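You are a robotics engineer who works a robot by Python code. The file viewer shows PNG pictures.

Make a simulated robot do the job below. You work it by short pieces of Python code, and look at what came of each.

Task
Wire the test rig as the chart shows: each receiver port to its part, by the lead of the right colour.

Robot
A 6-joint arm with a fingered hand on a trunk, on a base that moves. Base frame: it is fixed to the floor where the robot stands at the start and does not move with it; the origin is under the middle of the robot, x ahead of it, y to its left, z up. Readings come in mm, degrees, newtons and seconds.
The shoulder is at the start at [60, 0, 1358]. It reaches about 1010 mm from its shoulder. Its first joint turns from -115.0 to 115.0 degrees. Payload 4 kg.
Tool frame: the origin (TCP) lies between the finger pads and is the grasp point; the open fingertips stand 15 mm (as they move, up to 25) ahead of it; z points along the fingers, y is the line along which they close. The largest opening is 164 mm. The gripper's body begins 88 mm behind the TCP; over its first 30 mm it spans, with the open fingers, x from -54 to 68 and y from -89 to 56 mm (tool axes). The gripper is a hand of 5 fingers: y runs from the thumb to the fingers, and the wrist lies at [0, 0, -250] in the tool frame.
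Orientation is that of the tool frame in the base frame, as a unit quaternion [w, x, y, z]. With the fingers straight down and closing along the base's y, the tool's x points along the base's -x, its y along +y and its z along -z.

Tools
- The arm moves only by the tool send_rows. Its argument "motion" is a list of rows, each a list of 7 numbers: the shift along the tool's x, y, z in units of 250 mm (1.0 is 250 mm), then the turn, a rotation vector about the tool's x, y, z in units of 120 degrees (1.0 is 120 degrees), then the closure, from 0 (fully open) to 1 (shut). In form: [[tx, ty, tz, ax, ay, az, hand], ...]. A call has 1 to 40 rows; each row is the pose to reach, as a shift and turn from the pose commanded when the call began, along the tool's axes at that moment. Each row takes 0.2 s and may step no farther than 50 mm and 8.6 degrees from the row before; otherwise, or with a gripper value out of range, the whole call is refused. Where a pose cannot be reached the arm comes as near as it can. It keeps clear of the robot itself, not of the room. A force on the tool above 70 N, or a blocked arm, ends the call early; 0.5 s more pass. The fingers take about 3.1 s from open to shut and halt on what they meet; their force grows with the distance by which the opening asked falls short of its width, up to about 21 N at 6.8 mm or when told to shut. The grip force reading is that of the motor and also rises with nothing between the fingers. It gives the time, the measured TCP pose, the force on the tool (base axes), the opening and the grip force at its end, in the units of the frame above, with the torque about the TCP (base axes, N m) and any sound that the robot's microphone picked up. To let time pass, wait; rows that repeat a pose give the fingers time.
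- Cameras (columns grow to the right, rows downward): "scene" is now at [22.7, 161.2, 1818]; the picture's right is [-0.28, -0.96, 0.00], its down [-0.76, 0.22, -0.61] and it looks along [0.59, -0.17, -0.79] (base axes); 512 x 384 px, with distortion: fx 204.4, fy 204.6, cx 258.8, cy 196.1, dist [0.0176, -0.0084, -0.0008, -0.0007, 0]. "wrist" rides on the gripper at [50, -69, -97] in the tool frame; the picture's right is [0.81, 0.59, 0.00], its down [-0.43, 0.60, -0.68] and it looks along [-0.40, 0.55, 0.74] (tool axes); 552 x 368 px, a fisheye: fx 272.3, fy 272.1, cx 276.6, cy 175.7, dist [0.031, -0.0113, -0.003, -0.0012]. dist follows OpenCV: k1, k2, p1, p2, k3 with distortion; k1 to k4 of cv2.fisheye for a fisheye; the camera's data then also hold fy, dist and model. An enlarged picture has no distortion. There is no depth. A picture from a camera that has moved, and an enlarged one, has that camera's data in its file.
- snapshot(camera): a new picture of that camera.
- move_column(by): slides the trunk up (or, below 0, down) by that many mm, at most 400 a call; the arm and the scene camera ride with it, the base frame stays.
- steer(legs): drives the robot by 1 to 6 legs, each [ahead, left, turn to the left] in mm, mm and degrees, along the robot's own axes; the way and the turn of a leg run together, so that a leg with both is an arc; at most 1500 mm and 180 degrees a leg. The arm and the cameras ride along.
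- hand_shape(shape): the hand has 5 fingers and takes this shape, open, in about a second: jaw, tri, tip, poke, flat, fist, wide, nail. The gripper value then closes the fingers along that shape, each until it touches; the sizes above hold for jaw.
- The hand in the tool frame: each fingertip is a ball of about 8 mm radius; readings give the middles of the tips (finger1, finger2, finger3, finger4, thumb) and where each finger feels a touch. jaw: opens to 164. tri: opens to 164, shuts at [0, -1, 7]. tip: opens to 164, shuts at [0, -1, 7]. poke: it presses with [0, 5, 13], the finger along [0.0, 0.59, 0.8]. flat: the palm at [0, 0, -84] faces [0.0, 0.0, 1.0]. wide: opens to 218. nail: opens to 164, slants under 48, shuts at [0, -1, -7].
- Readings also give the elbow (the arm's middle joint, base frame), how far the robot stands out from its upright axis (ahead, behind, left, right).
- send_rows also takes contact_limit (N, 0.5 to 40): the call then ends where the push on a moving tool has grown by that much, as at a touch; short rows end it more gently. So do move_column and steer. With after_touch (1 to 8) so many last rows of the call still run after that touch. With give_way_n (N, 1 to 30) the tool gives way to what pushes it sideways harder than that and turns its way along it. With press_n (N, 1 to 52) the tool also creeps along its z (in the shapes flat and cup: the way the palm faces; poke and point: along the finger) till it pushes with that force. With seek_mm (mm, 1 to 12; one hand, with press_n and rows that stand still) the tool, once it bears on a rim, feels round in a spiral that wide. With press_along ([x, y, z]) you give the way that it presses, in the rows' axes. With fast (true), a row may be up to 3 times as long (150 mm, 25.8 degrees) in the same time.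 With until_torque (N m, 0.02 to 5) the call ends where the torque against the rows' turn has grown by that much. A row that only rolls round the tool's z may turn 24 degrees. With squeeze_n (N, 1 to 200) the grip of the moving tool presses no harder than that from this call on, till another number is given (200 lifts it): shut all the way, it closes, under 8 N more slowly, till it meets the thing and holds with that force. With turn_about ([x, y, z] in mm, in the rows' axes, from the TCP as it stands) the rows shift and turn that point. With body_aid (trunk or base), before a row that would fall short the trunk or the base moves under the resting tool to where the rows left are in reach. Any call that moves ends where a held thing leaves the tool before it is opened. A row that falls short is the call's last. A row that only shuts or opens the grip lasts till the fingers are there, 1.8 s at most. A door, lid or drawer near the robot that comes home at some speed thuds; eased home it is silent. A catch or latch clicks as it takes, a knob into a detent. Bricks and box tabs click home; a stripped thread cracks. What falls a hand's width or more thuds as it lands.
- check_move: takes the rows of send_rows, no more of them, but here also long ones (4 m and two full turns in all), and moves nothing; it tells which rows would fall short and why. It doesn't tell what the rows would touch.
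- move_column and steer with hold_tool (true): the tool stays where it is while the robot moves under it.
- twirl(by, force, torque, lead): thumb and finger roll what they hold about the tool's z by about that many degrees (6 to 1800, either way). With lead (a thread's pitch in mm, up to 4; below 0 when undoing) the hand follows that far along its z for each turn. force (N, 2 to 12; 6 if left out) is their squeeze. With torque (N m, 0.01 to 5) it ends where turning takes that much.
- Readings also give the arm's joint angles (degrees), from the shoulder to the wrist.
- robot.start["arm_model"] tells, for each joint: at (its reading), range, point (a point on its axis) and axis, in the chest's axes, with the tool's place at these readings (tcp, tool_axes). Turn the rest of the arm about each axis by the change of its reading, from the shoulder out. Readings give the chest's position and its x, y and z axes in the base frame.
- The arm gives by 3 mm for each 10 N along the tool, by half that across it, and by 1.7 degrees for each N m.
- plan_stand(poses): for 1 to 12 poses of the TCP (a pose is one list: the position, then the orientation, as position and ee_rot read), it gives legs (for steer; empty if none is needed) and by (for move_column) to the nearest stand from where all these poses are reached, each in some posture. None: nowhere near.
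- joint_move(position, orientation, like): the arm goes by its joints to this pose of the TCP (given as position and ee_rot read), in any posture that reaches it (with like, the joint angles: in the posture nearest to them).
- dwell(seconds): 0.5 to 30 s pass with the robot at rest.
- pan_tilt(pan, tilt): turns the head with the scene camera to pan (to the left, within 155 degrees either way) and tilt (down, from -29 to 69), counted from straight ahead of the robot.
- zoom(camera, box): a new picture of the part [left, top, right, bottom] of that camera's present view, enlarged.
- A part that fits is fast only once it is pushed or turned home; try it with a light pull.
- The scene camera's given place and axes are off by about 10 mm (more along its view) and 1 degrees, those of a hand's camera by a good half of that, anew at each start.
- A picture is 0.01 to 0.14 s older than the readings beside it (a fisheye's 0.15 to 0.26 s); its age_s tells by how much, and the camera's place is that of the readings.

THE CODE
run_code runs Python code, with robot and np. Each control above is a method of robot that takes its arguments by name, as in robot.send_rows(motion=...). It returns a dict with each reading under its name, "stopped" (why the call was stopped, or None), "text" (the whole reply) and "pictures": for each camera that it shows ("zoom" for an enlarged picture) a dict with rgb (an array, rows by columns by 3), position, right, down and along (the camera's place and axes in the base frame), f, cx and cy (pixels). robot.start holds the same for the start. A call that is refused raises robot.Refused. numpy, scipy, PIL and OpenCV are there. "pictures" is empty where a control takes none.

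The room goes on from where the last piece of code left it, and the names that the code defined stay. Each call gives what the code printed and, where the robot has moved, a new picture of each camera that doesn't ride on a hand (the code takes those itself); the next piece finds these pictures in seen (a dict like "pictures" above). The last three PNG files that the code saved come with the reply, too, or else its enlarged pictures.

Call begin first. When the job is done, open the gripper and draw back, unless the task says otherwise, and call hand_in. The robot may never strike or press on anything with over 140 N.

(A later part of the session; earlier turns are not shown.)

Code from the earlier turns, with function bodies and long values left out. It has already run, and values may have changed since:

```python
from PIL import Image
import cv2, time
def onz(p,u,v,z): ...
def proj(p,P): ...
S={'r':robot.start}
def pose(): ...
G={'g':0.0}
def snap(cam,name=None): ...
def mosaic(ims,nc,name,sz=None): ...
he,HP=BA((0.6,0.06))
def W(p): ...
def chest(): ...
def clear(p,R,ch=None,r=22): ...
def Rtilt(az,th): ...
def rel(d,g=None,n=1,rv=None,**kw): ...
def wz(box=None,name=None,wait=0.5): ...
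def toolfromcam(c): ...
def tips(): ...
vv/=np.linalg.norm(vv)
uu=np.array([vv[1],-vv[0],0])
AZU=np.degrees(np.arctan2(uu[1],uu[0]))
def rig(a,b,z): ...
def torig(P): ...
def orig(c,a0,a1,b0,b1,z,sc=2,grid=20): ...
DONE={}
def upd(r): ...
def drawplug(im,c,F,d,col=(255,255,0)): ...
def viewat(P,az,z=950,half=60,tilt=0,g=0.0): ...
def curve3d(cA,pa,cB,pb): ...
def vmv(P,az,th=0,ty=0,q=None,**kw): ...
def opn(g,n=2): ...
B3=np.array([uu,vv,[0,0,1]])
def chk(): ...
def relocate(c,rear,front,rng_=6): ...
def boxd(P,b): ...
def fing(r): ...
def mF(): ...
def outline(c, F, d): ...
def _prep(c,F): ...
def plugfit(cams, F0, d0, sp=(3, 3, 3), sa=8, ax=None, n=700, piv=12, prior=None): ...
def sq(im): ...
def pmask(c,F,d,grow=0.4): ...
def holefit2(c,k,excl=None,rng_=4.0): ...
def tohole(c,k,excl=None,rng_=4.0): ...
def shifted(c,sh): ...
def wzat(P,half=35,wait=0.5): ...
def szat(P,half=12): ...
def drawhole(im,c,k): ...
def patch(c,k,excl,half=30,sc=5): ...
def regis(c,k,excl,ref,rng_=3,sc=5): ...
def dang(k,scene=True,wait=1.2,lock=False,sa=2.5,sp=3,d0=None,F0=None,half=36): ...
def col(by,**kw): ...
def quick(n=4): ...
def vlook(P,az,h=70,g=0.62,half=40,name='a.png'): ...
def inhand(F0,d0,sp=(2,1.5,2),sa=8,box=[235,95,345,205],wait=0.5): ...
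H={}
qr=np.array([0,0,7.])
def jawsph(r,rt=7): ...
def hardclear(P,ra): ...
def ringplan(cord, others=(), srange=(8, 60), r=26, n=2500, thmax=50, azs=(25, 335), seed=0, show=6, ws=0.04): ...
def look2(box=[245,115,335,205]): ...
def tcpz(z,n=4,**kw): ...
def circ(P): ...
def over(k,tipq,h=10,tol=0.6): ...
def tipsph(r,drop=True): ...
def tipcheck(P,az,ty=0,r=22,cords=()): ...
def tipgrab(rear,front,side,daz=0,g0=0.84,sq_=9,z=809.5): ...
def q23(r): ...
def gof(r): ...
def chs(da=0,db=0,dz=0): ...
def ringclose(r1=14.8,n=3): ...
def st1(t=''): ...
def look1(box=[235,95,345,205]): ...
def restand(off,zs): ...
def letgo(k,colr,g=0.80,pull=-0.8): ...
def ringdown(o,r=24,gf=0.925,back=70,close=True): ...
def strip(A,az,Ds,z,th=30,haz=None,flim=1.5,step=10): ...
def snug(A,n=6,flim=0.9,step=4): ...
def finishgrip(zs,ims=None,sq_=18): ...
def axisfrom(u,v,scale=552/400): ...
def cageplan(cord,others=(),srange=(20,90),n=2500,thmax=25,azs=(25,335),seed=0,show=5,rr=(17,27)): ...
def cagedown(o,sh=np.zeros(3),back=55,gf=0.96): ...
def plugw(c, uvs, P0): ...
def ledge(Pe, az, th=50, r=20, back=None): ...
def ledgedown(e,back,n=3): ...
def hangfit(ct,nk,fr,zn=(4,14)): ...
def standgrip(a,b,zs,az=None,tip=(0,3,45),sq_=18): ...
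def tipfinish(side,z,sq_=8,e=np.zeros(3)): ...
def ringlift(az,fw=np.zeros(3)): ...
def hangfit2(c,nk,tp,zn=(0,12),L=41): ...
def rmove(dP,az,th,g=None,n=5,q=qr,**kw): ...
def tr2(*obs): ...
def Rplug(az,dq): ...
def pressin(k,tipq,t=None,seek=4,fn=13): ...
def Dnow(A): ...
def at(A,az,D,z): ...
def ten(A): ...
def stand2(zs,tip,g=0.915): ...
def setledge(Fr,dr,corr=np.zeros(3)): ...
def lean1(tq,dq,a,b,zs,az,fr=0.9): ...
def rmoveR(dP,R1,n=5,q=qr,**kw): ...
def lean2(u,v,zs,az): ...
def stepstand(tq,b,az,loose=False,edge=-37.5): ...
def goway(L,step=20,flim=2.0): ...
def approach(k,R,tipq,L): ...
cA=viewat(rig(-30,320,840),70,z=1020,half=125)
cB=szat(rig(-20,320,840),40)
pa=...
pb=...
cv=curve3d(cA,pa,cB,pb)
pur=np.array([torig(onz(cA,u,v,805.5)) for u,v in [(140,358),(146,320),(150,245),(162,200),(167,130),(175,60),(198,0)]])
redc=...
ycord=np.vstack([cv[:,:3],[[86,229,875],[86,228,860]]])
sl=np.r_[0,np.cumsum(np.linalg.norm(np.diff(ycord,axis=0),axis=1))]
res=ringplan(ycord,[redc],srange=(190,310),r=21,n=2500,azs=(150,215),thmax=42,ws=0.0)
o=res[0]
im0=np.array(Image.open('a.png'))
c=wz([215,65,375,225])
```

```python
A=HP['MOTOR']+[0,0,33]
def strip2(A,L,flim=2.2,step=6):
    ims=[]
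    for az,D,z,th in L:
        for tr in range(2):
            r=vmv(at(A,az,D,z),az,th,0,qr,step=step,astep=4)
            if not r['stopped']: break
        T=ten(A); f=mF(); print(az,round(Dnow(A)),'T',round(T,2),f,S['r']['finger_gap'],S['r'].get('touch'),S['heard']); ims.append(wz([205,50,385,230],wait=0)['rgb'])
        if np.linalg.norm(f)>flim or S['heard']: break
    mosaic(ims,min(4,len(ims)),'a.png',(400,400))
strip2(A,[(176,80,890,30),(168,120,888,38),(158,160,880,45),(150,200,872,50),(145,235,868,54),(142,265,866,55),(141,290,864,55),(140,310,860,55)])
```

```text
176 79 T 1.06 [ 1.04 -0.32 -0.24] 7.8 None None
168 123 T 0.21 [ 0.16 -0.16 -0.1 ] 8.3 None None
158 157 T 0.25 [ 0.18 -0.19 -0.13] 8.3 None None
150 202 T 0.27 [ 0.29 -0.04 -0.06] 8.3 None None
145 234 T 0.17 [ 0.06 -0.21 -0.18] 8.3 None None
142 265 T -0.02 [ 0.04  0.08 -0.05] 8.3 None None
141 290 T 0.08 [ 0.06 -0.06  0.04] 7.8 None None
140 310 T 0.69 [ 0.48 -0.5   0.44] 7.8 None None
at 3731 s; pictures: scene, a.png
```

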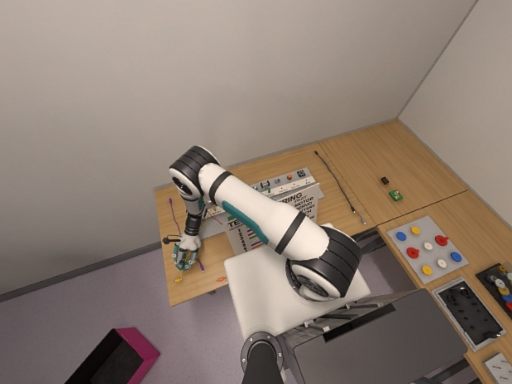

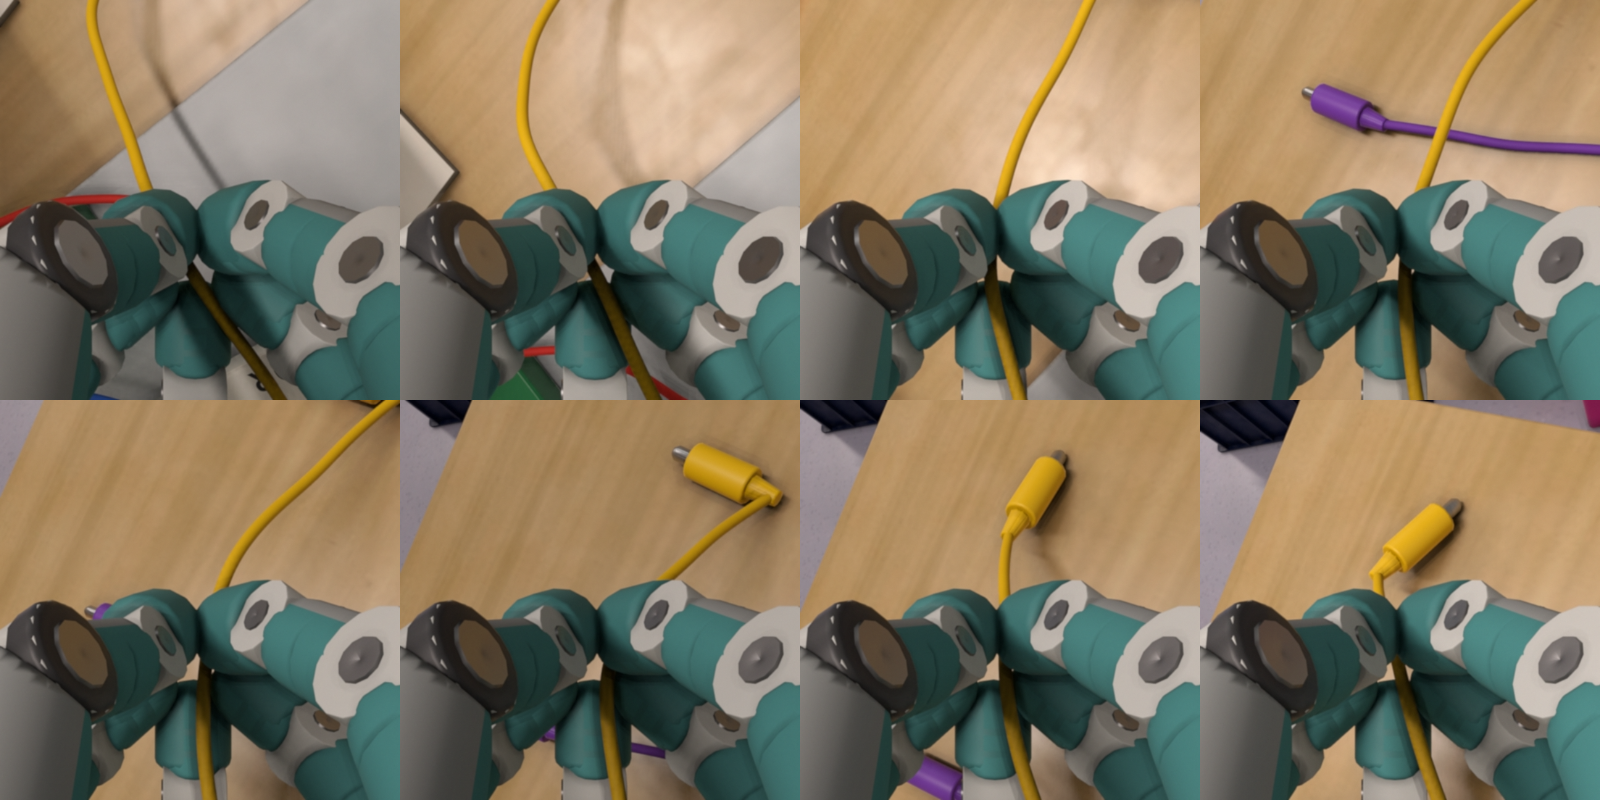

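```python
strip2(A,[(140,325,852,55),(139,340,845,55),(139,352,840,55),(139,362,837,55),(139,370,836,55),(139,377,836,55)],step=4)
```

```text
140 325 T 0.02 [0.19 0.2  0.19] 7.8 None None
139 340 T 0.39 [ 0.12 -0.49 -0.47] 7.8 None None
139 353 T 0.25 [ 0.2  -0.17 -0.13] 7.8 None None
139 362 T 0.29 [ 0.02 -0.44 -0.27] 7.8 None None
139 369 T -0.03 [-0.26 -0.27 -0.19] 7.8 None None
139 377 T 0.6 [ 0.66 -0.17 -0.09] 8.4 None None
at 3741 s; pictures: scene, a.png
```

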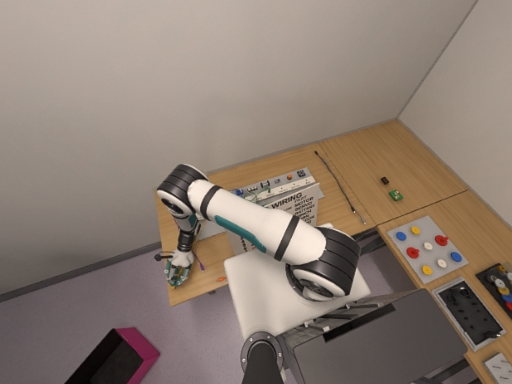

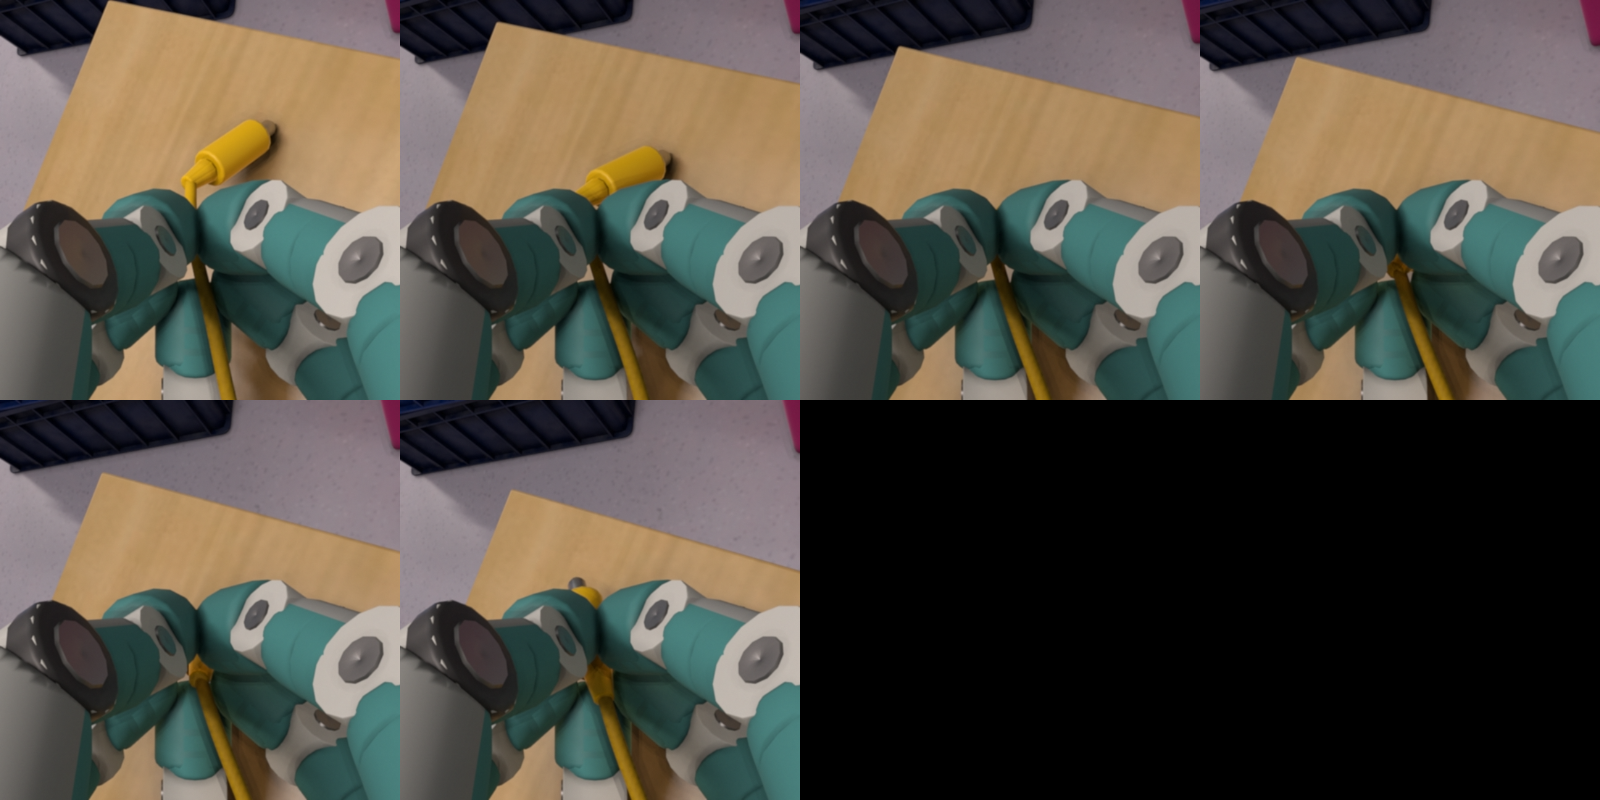

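```python
for D,z,th in [(378,860,52),(378,882,50),(362,885,35),(348,880,15),(341,872,0)]:
    vmv(at(A,139,D,z),139,th,0,qr,step=6,astep=4); print(D,round(ten(A),2))
c=wz([235,95,345,205],wait=1); Image.fromarray(c['rgb']).save('a.png'); print(torig(pose()[0])); s_=szat(pose()[0]+[0,0,-25],12)
```

```text
378 0.88
378 0.77
362 0.06
348 0.05
341 0.05
[-171.74  451.33  879.5 ]
at 3751 s; pictures: scene, a.png, b.png
```

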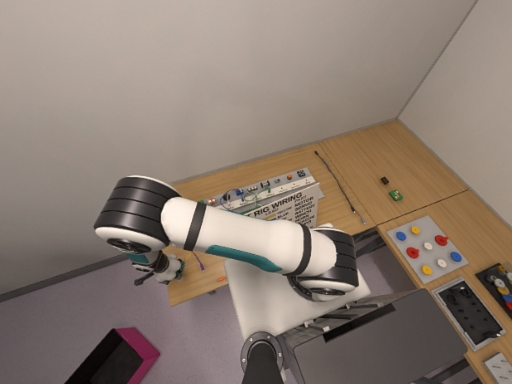

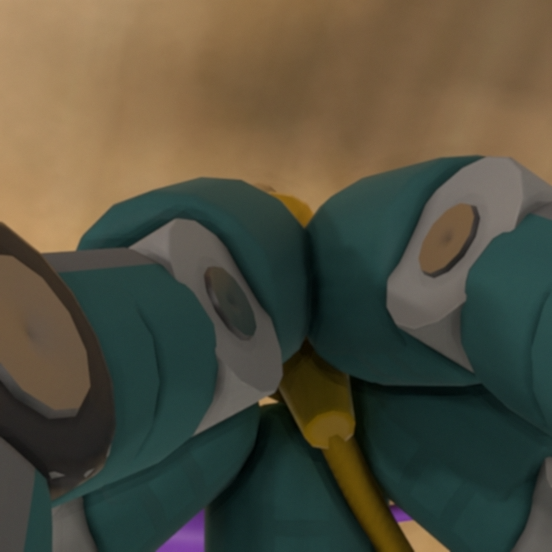

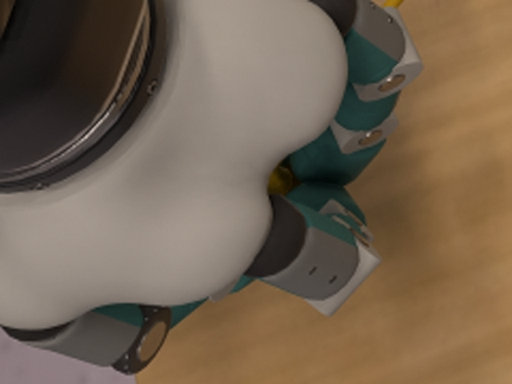

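```python
o_=hangfit2(c,(330,430),(267,202),zn=(-2,4),L=39.5)
tq=o_[1][1]+[0,0,2.5]; print(tq)
stand2(803,tq,g=0.917)
```

```text
neck [ 2.2  1.5 -2. ] tip [-1.4 -2.6 37.1] d [-0.09 -0.1   0.99] | world tip [-174.3  452.8  843.1] dir [-0.14  0.   -0.99]
neck [ 1.3  3.2 -0. ] tip [-2.1 -1.5 39.1] d [-0.08 -0.12  0.99] | world tip [-174.   451.5  841.2] dir [-0.15  0.01 -0.99]
neck [0.4 4.8 2. ] tip [-2.7 -0.4 41. ] d [-0.08 -0.13  0.99] | world tip [-173.6  450.3  839.2] dir [-0.16  0.03 -0.99]
neck [-0.6  6.5  4. ] tip [-3.4  0.6 43. ] d [-0.07 -0.15  0.99] | world tip [-173.2  449.1  837.3] dir [-0.16  0.04 -0.99]
[-2.06 -1.52 41.58]
38.89999999999998 [-0.2   0.16  0.61] [None, [5.1, 6.1, 9.2], None, None, None]
False 34.8 [-0.23 -0.32 -0.03] None
shut gap 4.9 ff 18.3 f2 [6.7 9.8 7.2] f3 [-7.9  8.7  6.9]
[[5.2, -1.0, 6.6], [4.0, 7.1, 6.0], [-3.5, 6.2, 6.9], [-3.8, -0.7, 6.9], [0.3, -5.0, 7.2]] [-0.25  0.26 -0.1 ]
held None 4.9 18.0 [[6.5, -1.4, 7.1], [3.4, 5.8, 5.5], [-3.9, 6.1, 6.8], [-5.1, -1.4, 7.3], [-0.7, -4.7, 6.6]] [[6.7, 9.8, 7.2], [0.0, -10.0, 7.0]]
at 3764 s; pictures: scene, a.png
```

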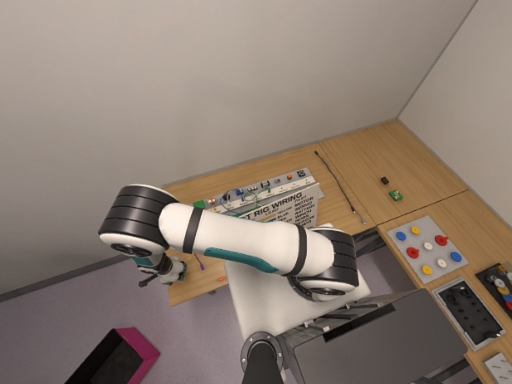

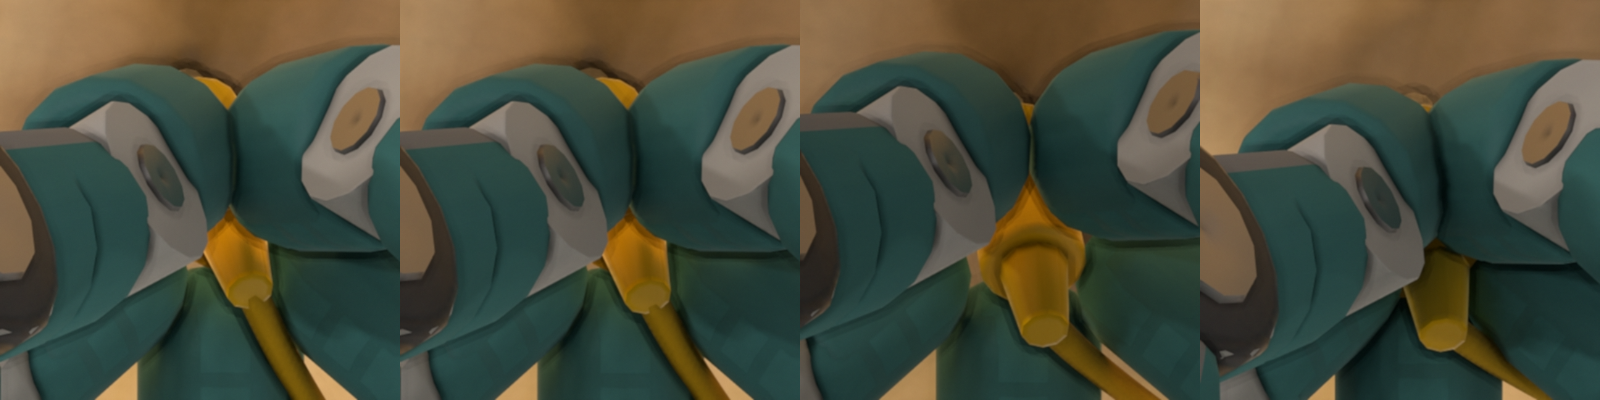

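```python
tipq,dq=axisfrom(244,335); S['heard']=None
goway([((-150,410,935),170),((-75,350,945),215),((-5,280,955),255),((10,195,945),285)],step=14)
c=W(snap('wrist')); c1=wzat(HP['1']+[0,0,20],70); Image.fromarray(np.hstack([cv2.resize(c['rgb'],(828,552)),c1['rgb']])).save('a.png'); s_=szat(rig(0,280,860),45)
```

```text
neck [ 0.5  2.3 -7.2] ring [0.3 0.8 6.7] tip [ 0.1 -1.1 34.8] tilt 6.1
(-150, 410, 935) 170 [-0.18 -0.57 -0.13] 18.2 None None
(-75, 350, 945) 215 [-0.23 -0.18 -0.13] 17.7 None None
(-5, 280, 955) 255 [0.24 0.11 0.34] 18.2 None None
(10, 195, 945) 285 [-0.07 -0.28 -0.67] 18.3 None None
at 3774 s; pictures: scene, a.png, b.png
```

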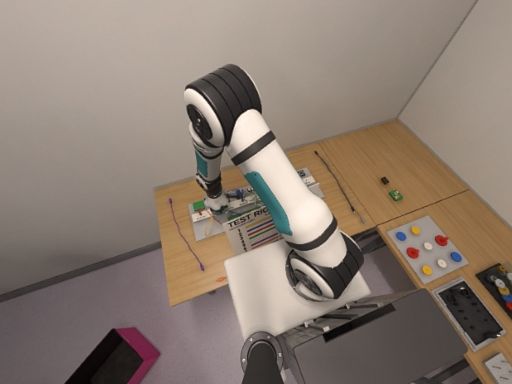

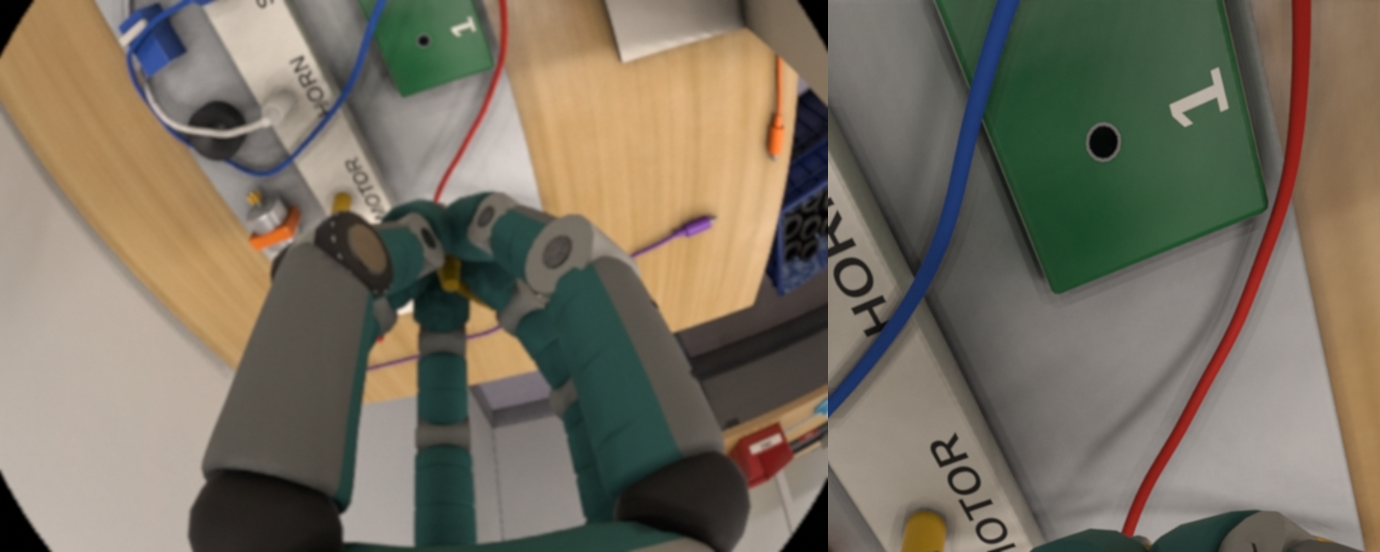

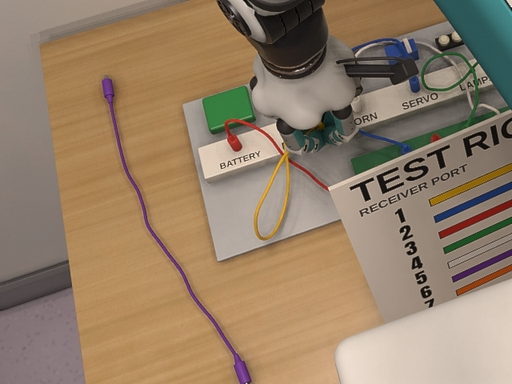

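```python
R1=Rplug(285,dq); print(clear(HP['1']-R1@tipq+[0,0,-9],R1,r=14))
t=approach('1',R1,tipq,[(-2,163,900),(-2,160,865),(0,152,842)])
```

```text
{'q': array([ -17.,   59.,  112.,   34.,   11., -122.]), 'm': 35.1, 'chart': 82.0, 'wall': 288.0, 'table': 35.1}
(-2, 163, 900) [-0.35  0.35 -0.3 ] None
(-2, 160, 865) [-0.19  0.15  0.13] None
(0, 152, 842) [0.16 0.23 0.16] None
tip [-0.3  1.6 16.5] hole 91
tip [1.6 0.7 9.8] hole 91
tip [ 0.2 -0.3 12.3] hole 90
at 3783 s; pictures: scene, a.png
```

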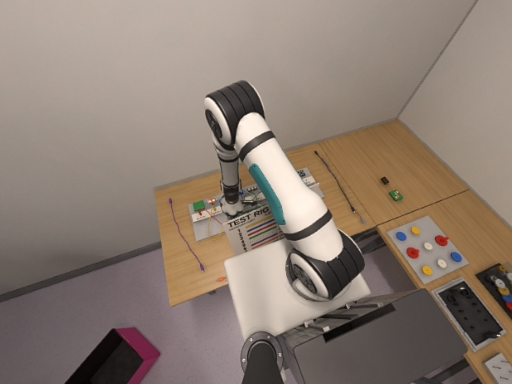

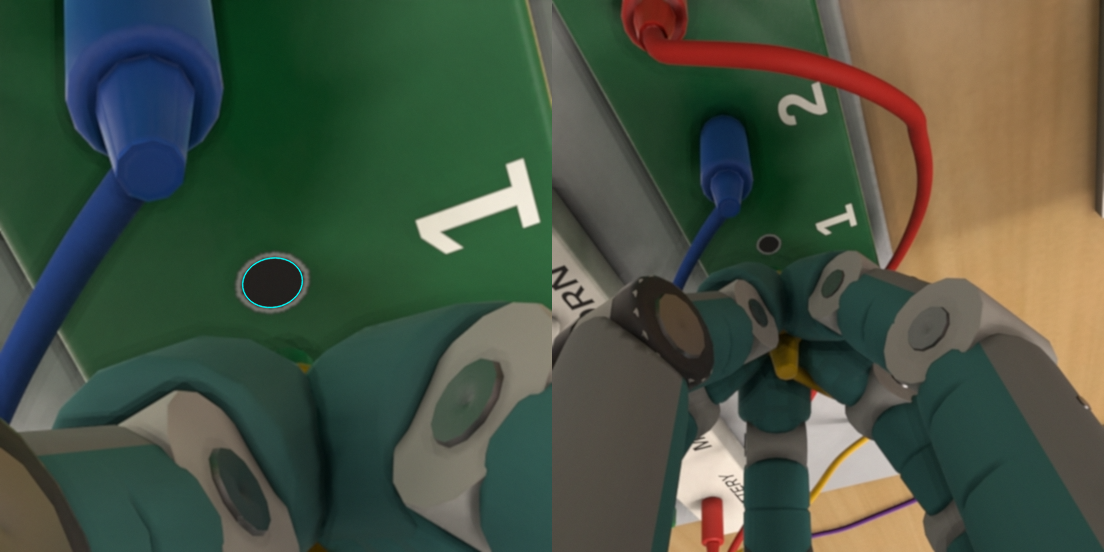

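```python
ok=pressin('1',tipq,t)
if ok: letgo('1','yellow',g=0.80)
else: Image.fromarray(wz([225,95,355,225])['rgb']).save('a.png')
```

```text
touch at depth 2.6 [-1.24 -1.85  3.36]
   >> heard: snap
stopped in row 3: it sank and bears again, or is held from two sides; the commanded pose is now the measured one depth 9.6 [ 0.77  0.23 -7.  ] [-0.69 -1.26  6.12] heard: snap 4.5 17.9
pull [-0.8  -1.   -3.35] tcp z 852.6 None
open [0.31 0.67 0.53] None
None [ 0.1  -0.02  0.  ]
[0.08 0.5  0.28] None
at 3804 s; pictures: scene, a.png
```

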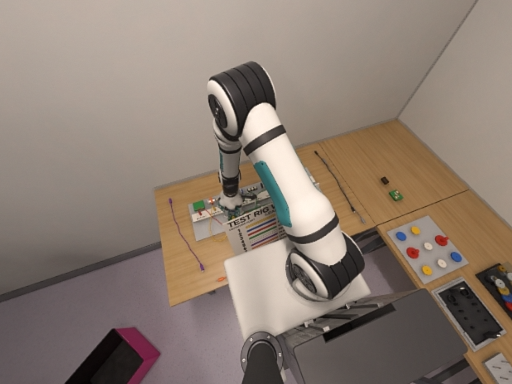

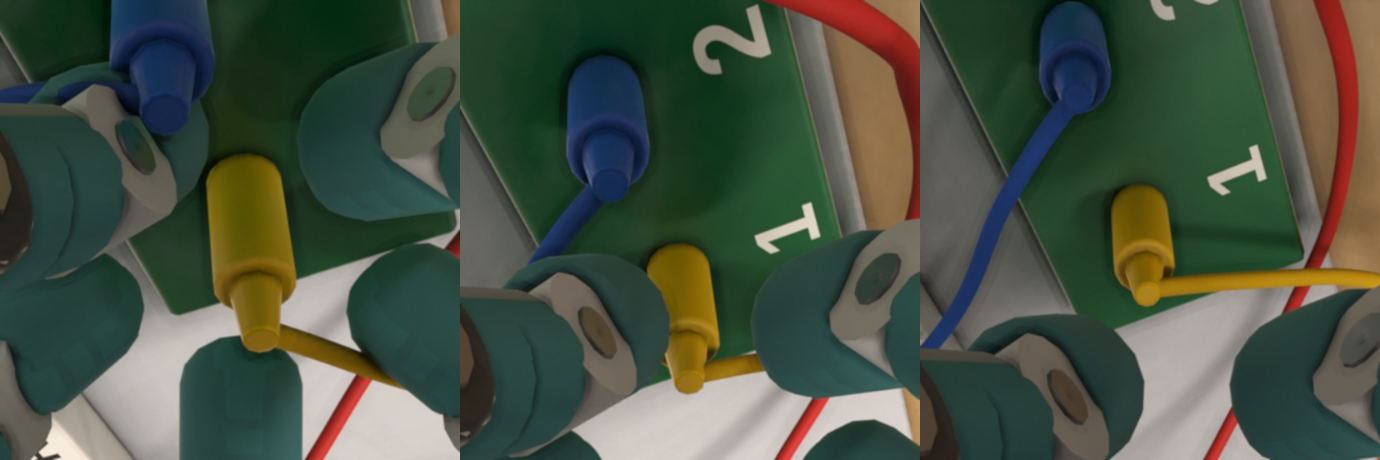

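```python
def riseclear(n=3,g=0.72):
    opn(g,2)
    for i in range(n):
        r=rel([0,0,25],n=5,contact_limit=2.0); f=mF()
        if r['stopped'] or S['heard']: print(r['stopped'],f,S['heard']); raise RuntimeError('snag')
    print('clear',f)
riseclear(); vmv(rig(120,300,1020),270,0,0,qr); opn(0.0)
c1=viewat(rig(185,350,812),230,z=960,half=110)
im1=orig(c1,60,320,220,480,809,2.6,20)
mosaic([cv2.resize(c1['rgb'],(676,676)),im1[:676,:676]],2,'a.png')
```

```text
clear [ 0.29 -0.08 -0.36]
at 3817 s; pictures: scene, a.png
```

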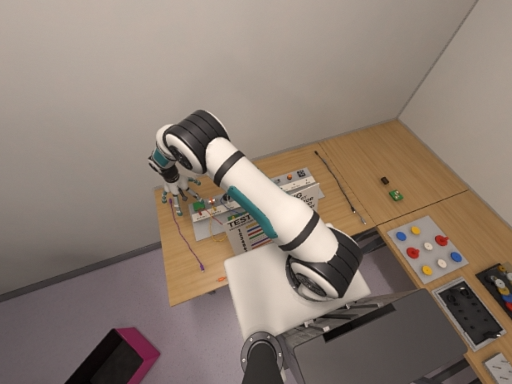

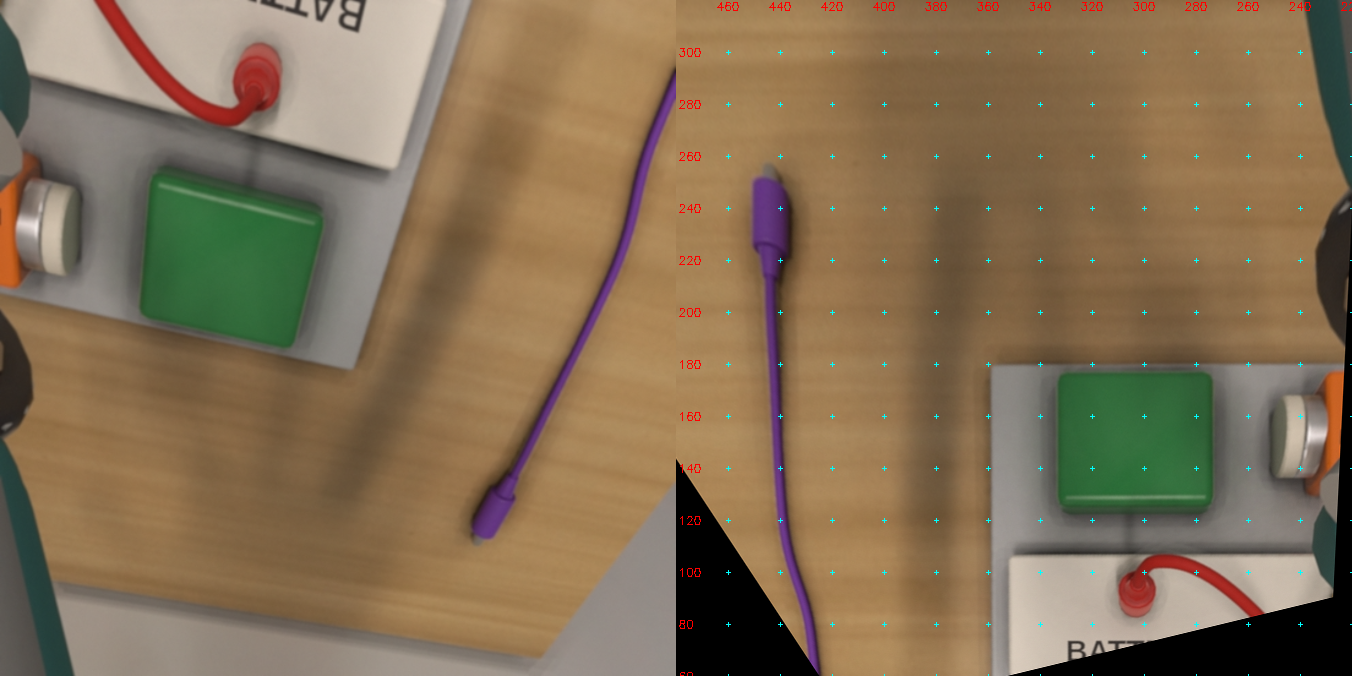

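```python
vmv(rig(120,260,1120),245,0,0,qr); col(-100); print(torig(chest()[0]),torig(pose()[0]))
r=upd(robot.steer(legs=[[0,170,0]])); print(r['stopped'],r['text'][:300]); print(torig(chest()[0]),torig(pose()[0]))
for P,az,th in [((237,444,810),245,0),((155,316,832),202,0),((152,340,825),292,50),((150,365,835),280,0)]:
    R=Rtilt(AZU+az,th); print(clear(rig(*P)-R@qr,R,r=22))
for az in (240,245,250,255): print(az,tipcheck((237,444,811),az,0,22))
for az in (195,200,205,210): print(az,tipcheck((157,317,833),az,0,18))
```

```text
[-455.61    7.97 1248.5 ] [ 121.16  260.27 1026.  ]
None t: 3822.8
position: [679.5, 540.7, 1026.0]
ee_rot: [0.0, 0.11, 0.994, 0.0]
wrist_force: [0.3, -0.5, 0.2]
torque: [-0.01, 0.01, 0.0]
finger_gap: 163.3
finger_force: 0.1
shape: jaw
fingertips: [[84.2, -28.7, 6.2], [52.5, 72.8, 6.8], [-52.9, 73.0, 6.9], [-86.0, -28.0, 7.2], [0.7, -90.2, 7.3]]
joint ang
[-453.77  178.72 1247.8 ] [ 125.49  428.   1026.  ]
{'q': array([-24.,  76.,  54.,   0.,  50., -42.]), 'm': 31.1, 'chart': 130.0, 'wall': 61.0, 'table': 2.0}
{'q': array([-15.,  57.,  91.,   0.,  33.,  -8.]), 'm': 48.4, 'chart': 186.0, 'wall': 138.0, 'table': 24.0}
{'q': array([-37.,  72.,  77., -57.,  63., -33.]), 'm': 18.5, 'chart': 166.0, 'wall': 155.0, 'table': 3.4}
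{'q': array([-20.,  57.,  89.,   0.,  34., -81.]), 'm': 47.1, 'chart': 187.0, 'wall': 141.0, 'table': 27.0}
240 {'outer': np.float64(4.0), 'cord': [], 'tips': [[125.0, 470.0, 826.0], [315.0, 360.0, 826.0]]}
245 {'outer': np.float64(4.0), 'cord': [], 'tips': [[123.0, 460.0, 826.0], [322.0, 367.0, 826.0]]}
250 {'outer': np.float64(4.0), 'cord': [], 'tips': [[122.0, 450.0, 826.0], [329.0, 374.0, 826.0]]}
255 {'outer': np.float64(4.0), 'cord': [], 'tips': [[122.0, 440.0, 826.0], [334.0, 383.0, 826.0]]}
195 {'outer': np.float64(-8.0), 'cord': [], 'tips': [[96.0, 414.0, 848.0], [153.0, 202.0, 848.0]]}
200 {'outer': np.float64(-8.0), 'cord': [], 'tips': [[87.0, 409.0, 848.0], [163.0, 202.0, 848.0]]}
205 {'outer': np.float64(-2.6), 'cord': [], 'tips': [[80.0, 402.0, 848.0], [173.0, 203.0, 848.0]]}
210 {'outer': np.float64(6.0), 'cord': [], 'tips': [[73.0, 395.0, 848.0], [183.0, 205.0, 848.0]]}
at 3823 s; pictures: scene
```

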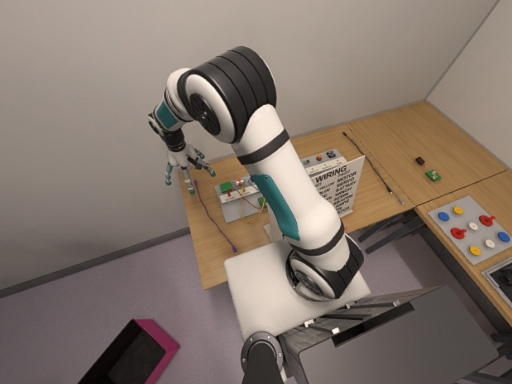

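```python
c1=viewat(rig(237,444,809),245,z=930,half=45)
rear,front=relocate(c1,(225,443),(249,444.5),rng_=6)
upd(robot.hand_shape(shape='tip')); G['g']=0.0
az_=np.degrees(np.arctan2(front[1]-rear[1],front[0]-rear[0])); print(az_)
tipgrab(rear,front,+1,daz=255-270-az_,g0=0.84,sq_=8)
```

```text
found [224.95 442.95] [248.95 442.9 ] 37
-0.1364960299336681
hand az -105.0 {'q': array([-24.,  76.,  55.,   0.,  50., -52.]), 'm': 31.4, 'chart': 131.0, 'wall': 55.0, 'table': 1.5} outer [120. 438. 826.] [336. 380. 826.]
fit (array([222.85, 445.45]), array([246.85, 445.46])) 25 err [-1.63 -1.26  0.  ]
True [826. 810. 810. 825. 810.] [None, None, None, None, [1.6, -21.2, 16.1]]
shut gap 9.3 ff 7.7 f2 [ 7.2 10.4  7. ] f3 [-7.7 12.3  6.5]
[None, [4.6, 6.0, 8.6], [-6.7, 7.1, 7.2], None, [0.8, -6.5, 8.0]] [0.43 0.52 0.1 ]
in hand: centre [ 1.7 -1.4  9.1] pitch -2.0 d [-1.    0.07 -0.04] inl 16 gap 7.9 ff 7.8
None [None, [6.0, 5.2, 7.5], [-7.6, 5.2, 8.9], None, [1.2, -6.8, 7.9]]
at 3841 s; pictures: scene, a.png
```

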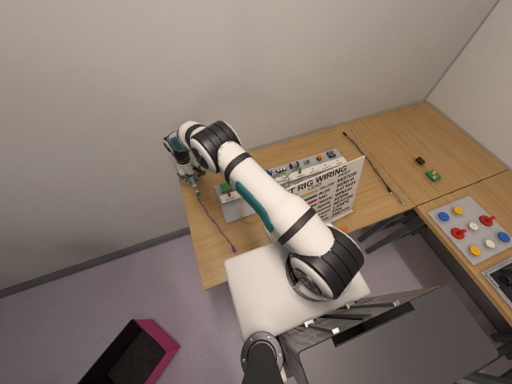

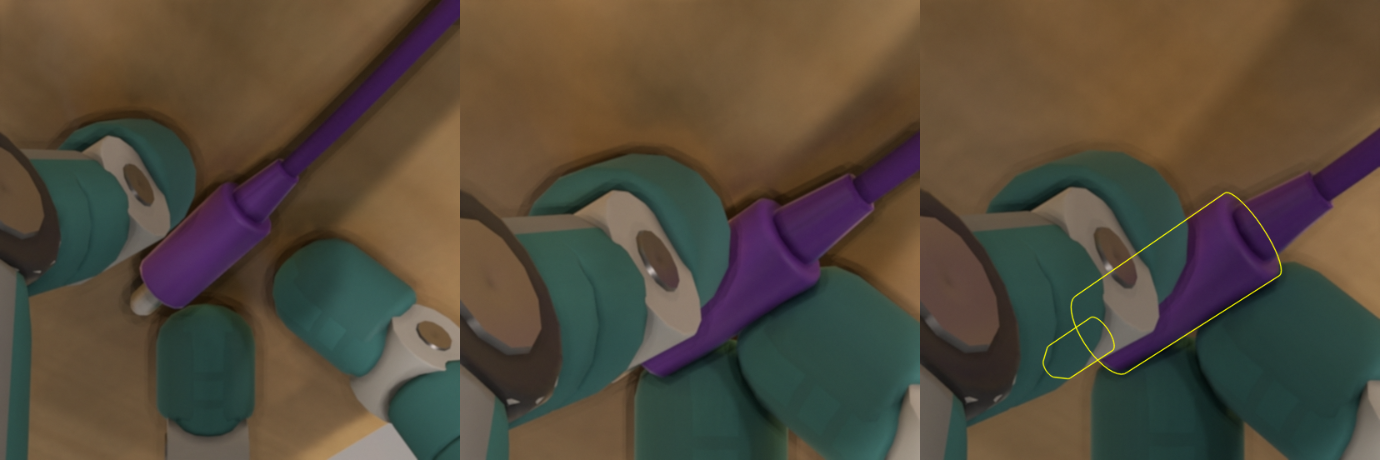

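```python
qrear=np.array([13.5,-2,9.3]); S['heard']=None
for P,az in [((210,425,848),240),((175,375,850),218),((157,320,850),208),((152,329,842),208)]:
    r=vmv(rig(*P),az,0,0,qrear,step=12,astep=5); print(P,S['r']['finger_gap'],r['stopped'],mF())
    if r['stopped'] or S['r']['finger_gap']<5: raise RuntimeError('lost')
c=wz([200,60,400,260],wait=0); p,R=toolfromcam(c); print(torig(p+R@qrear))
im=orig(c,110,190,290,370,825,552/80,10); mosaic([c['rgb'],im[:552,:552]],2,'a.png')
```

```text
(210, 425, 848) 8.5 None [0.17 0.   0.13]
(175, 375, 850) 8.1 None [ 0.3  -0.25 -0.36]
(157, 320, 850) 8.2 None [-0.18  0.08 -0.05]
(152, 329, 842) 8.2 None [ 0.14  0.24 -0.34]
[150.96 329.24 842.17]
at 3849 s; pictures: scene, a.png
```

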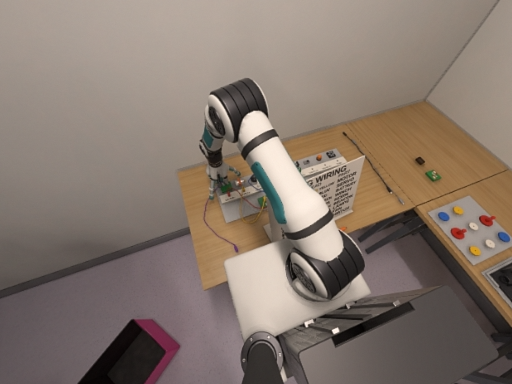

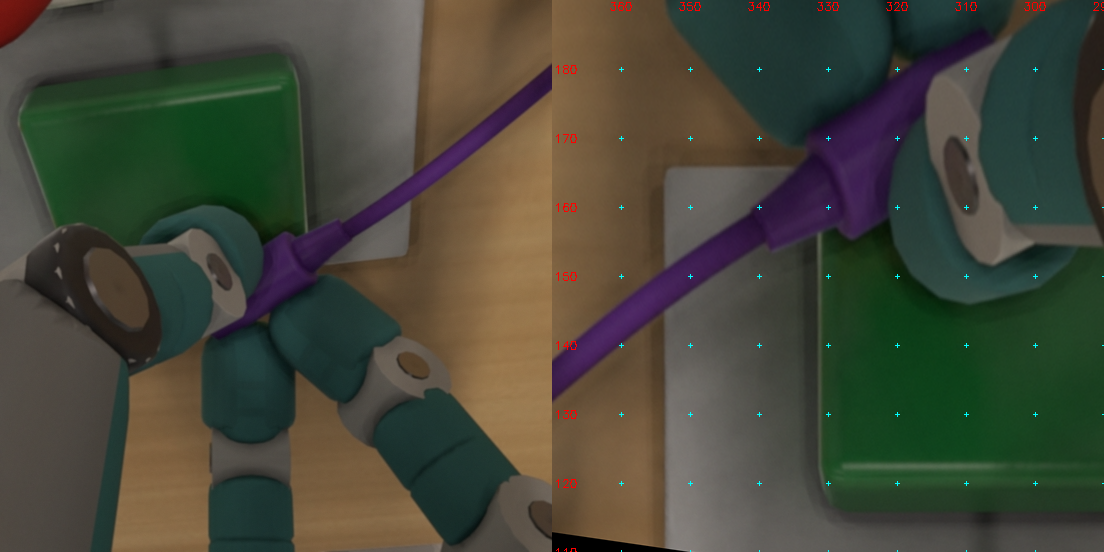

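```python
dr=uu*np.cos(np.radians(-60))+vv*np.sin(np.radians(-60))
F,d=setledge(rig(151,329,831)+24*dr,dr,-uu*1.0)
```

```text
True [[161.7 329.2 835.5]
 [169.  316.9 835.5]
 [146.5 312.7 833.8]] [ 0.31 -0.16  1.28]
front [161.62 311.17 832.12] rear [149.48 331.87 832.12] neck [144.92 339.63 832.12] [ 0.51 -0.86  0.  ] 34
at 3861 s; pictures: scene, a.png
```

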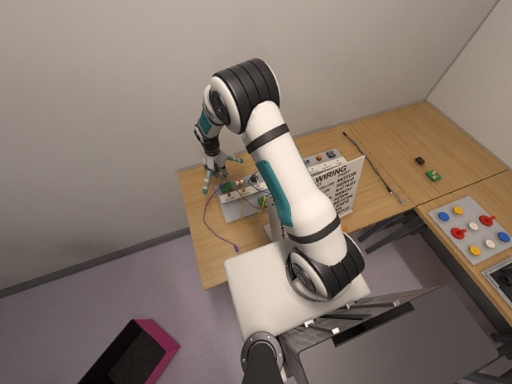

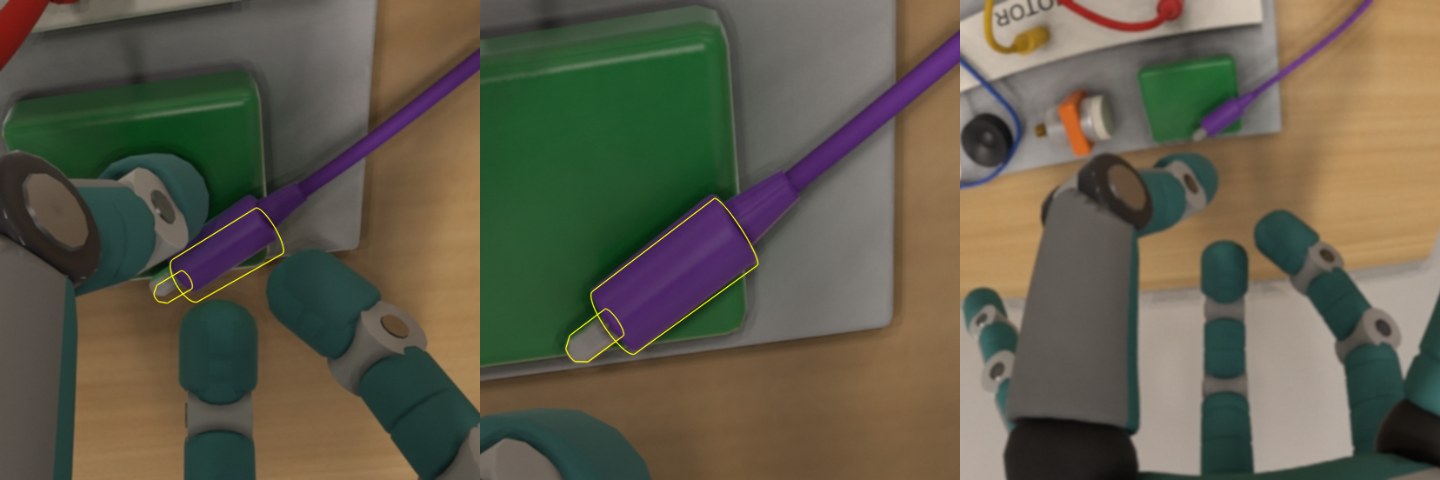

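```python
c_b=wzat(rig(153,325,831),45); F,d,inl=plugfit([c_b],F-[0,0,0.8],d,sp=(2,2,0.1),sa=4); d[2]=0; d/=np.linalg.norm(d); print(torig(F),torig(F-33*d),B3@d,inl)
imb=drawplug(c_b['rgb'].copy(),c_b,F,d)
upd(robot.hand_shape(shape='jaw')); G['g']=0.0
dg_=d.copy(); NK=F-33*d; NK[2]=831.3; Pe=NK-3.0*d; Pe[2]=NK[2]-7.5; print(torig(Pe))
im=ledge(Pe,284,th=50,r=20); im2=ledgedown(H['e'],-dg_); mosaic([imb,im,im2],3,'a.png',(480,480)); print(torig(tips()).round(1))
```

```text
[161.47 311.15 832.4 ] [144.81 339.63 832.4 ] [ 0.5  -0.86  0.  ] 24
[143.29 342.22 823.8 ]
{'q': array([-36.,  72.,  75., -51.,  67., -34.]), 'm': 13.8, 'chart': 162.0, 'wall': 158.0, 'table': 15.6}
rest [  0.28   1.06 -24.24]
True 2.7 [0.17 0.82 1.15] [None, [11.9, 15.7, 15.4], None, None, None]
False 0.7 [0.16 0.53 2.29] [None, [14.3, 11.1, 14.1], None, None, None]
False 0.7 [ 0.17 -0.06 -0.13] None
[[125.7 325.9 841.8]
 [128.5 343.5 822.4]
 [152.2 349.5 823.2]
 [163.5 336.7 840.9]
 [147.  322.5 852.4]]
at 3883 s; pictures: scene, a.png
```

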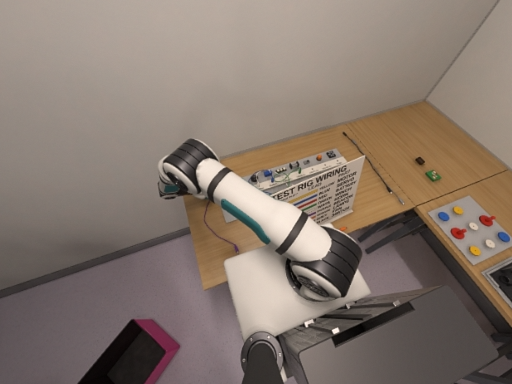

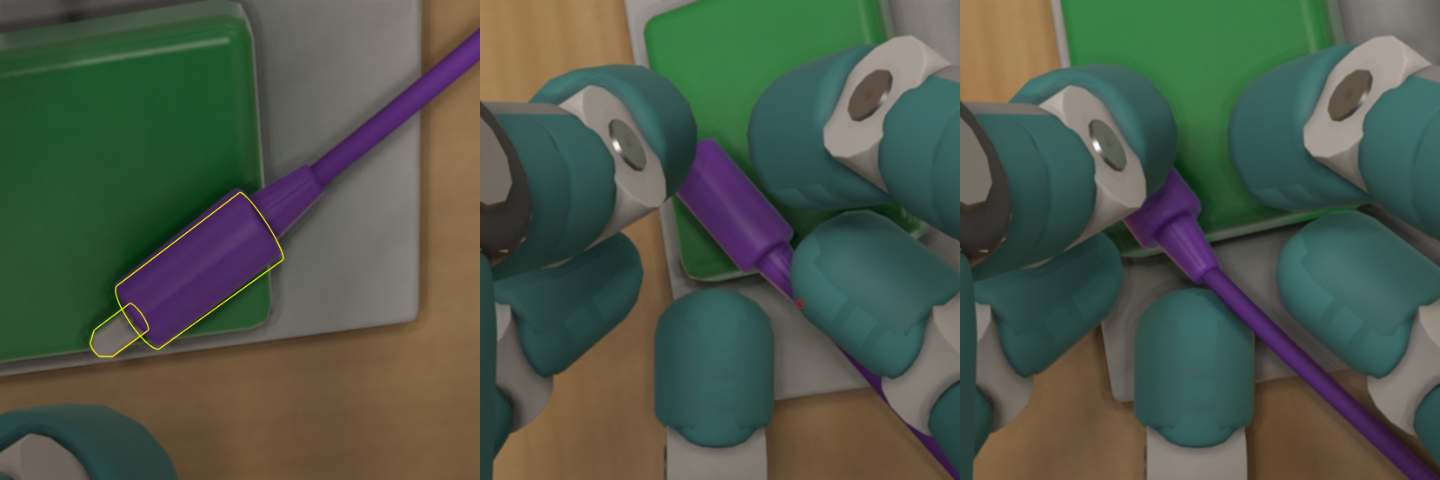

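```python
R=pose()[1]; upd(robot.send_rows(motion=[[0,0,0,0,0,0,G['g']]],squeeze_n=3))
rel(R@(q23(20)-q23(13.5))+[0,0,1.0]+dg_*2,g=gof(13.5),n=4); im0=wz([235,95,345,205])['rgb']; print(mF())
rmove(dg_*3+[0,0,0.5],295,50,n=5,q=q23(13.5)); im1=wz([235,95,345,205])['rgb']; st1(); print(mF(),torig(tips())[[1,2]].round(1))
mosaic([im0,im1],2,'a.png')
```

```text
[-0.07  0.07 -0.12]
 None 11.4 0.1 [None, [6.2, 10.1, 15.7], None, None, None] [[8.7, 10.8, 5.7], [0.4, -14.8, 7.1]]
[0.56 1.07 1.63] [[133.6 338.6 827.7]
 [149.7 345.8 826.1]]
at 3888 s; pictures: scene, a.png
```

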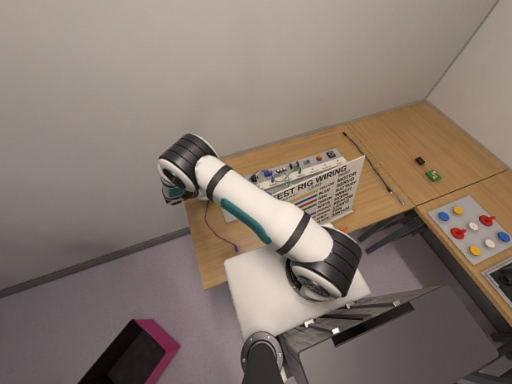

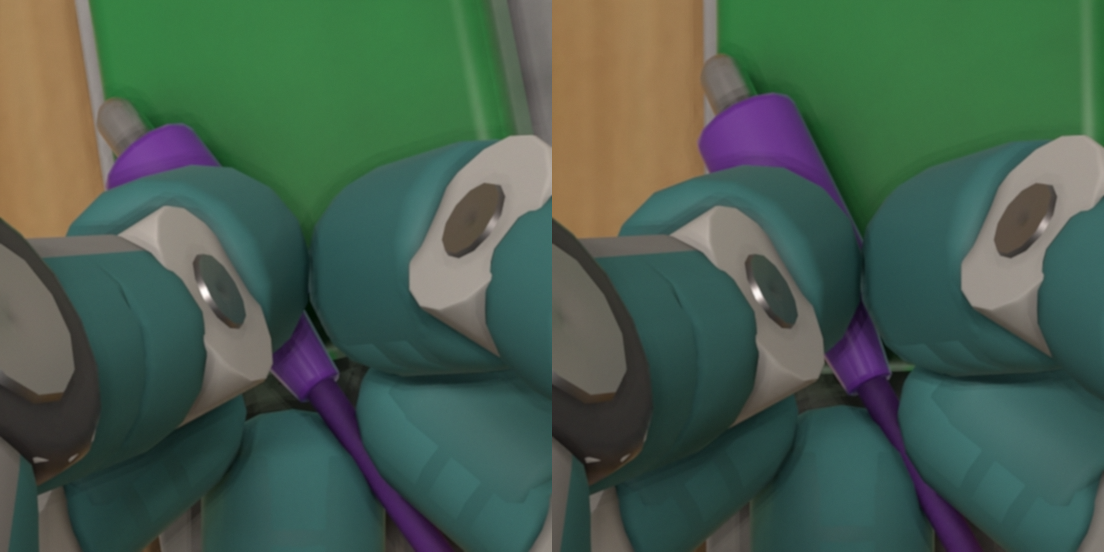

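```python
rmove(-dg_*3.5,286,50,n=4,q=q23(13.5)); R=pose()[1]
rel(R@(q23(13.5)-q23(19)),g=gof(19),n=3); z23=tips()[[1,2],2].mean(); r=rel([0,0,820.3-z23],n=5,contact_limit=2.5); print(r['stopped'],mF(),S['r'].get('touch'),torig(tips())[[1,2]].round(1)); im0=wz([235,95,345,205])['rgb']
upd(robot.send_rows(motion=[[0,0,0,0,0,0,G['g']]],squeeze_n=3)); rel(R@(q23(19)-q23(13.5))+dg_*1.5,g=gof(13.5),n=4); im1=wz([235,95,345,205])['rgb']; st1(); print(mF(),torig(tips())[[1,2]].round(1))
mosaic([im0,im1],2,'a.png')
```

```text
stopped in row 5: the force on the tool changed by as much as was asked; the commanded pose now lies on the row's line, as far along as the tool got [-1.04  1.59  4.05] [None, [13.2, 10.9, 15.0], None, None, None] [[131.1 342.1 824.1]
 [153.9 347.7 822.8]]
 None 12.5 0.0 [None, [9.5, 6.0, 15.2], None, None, None] [[7.0, 9.6, 5.9], [-1.3, -13.7, 6.3]]
[0.1  0.95 2.54] [[135.  341.2 824.5]
 [149.9 346.2 821.1]]
at 3896 s; pictures: scene, a.png
```

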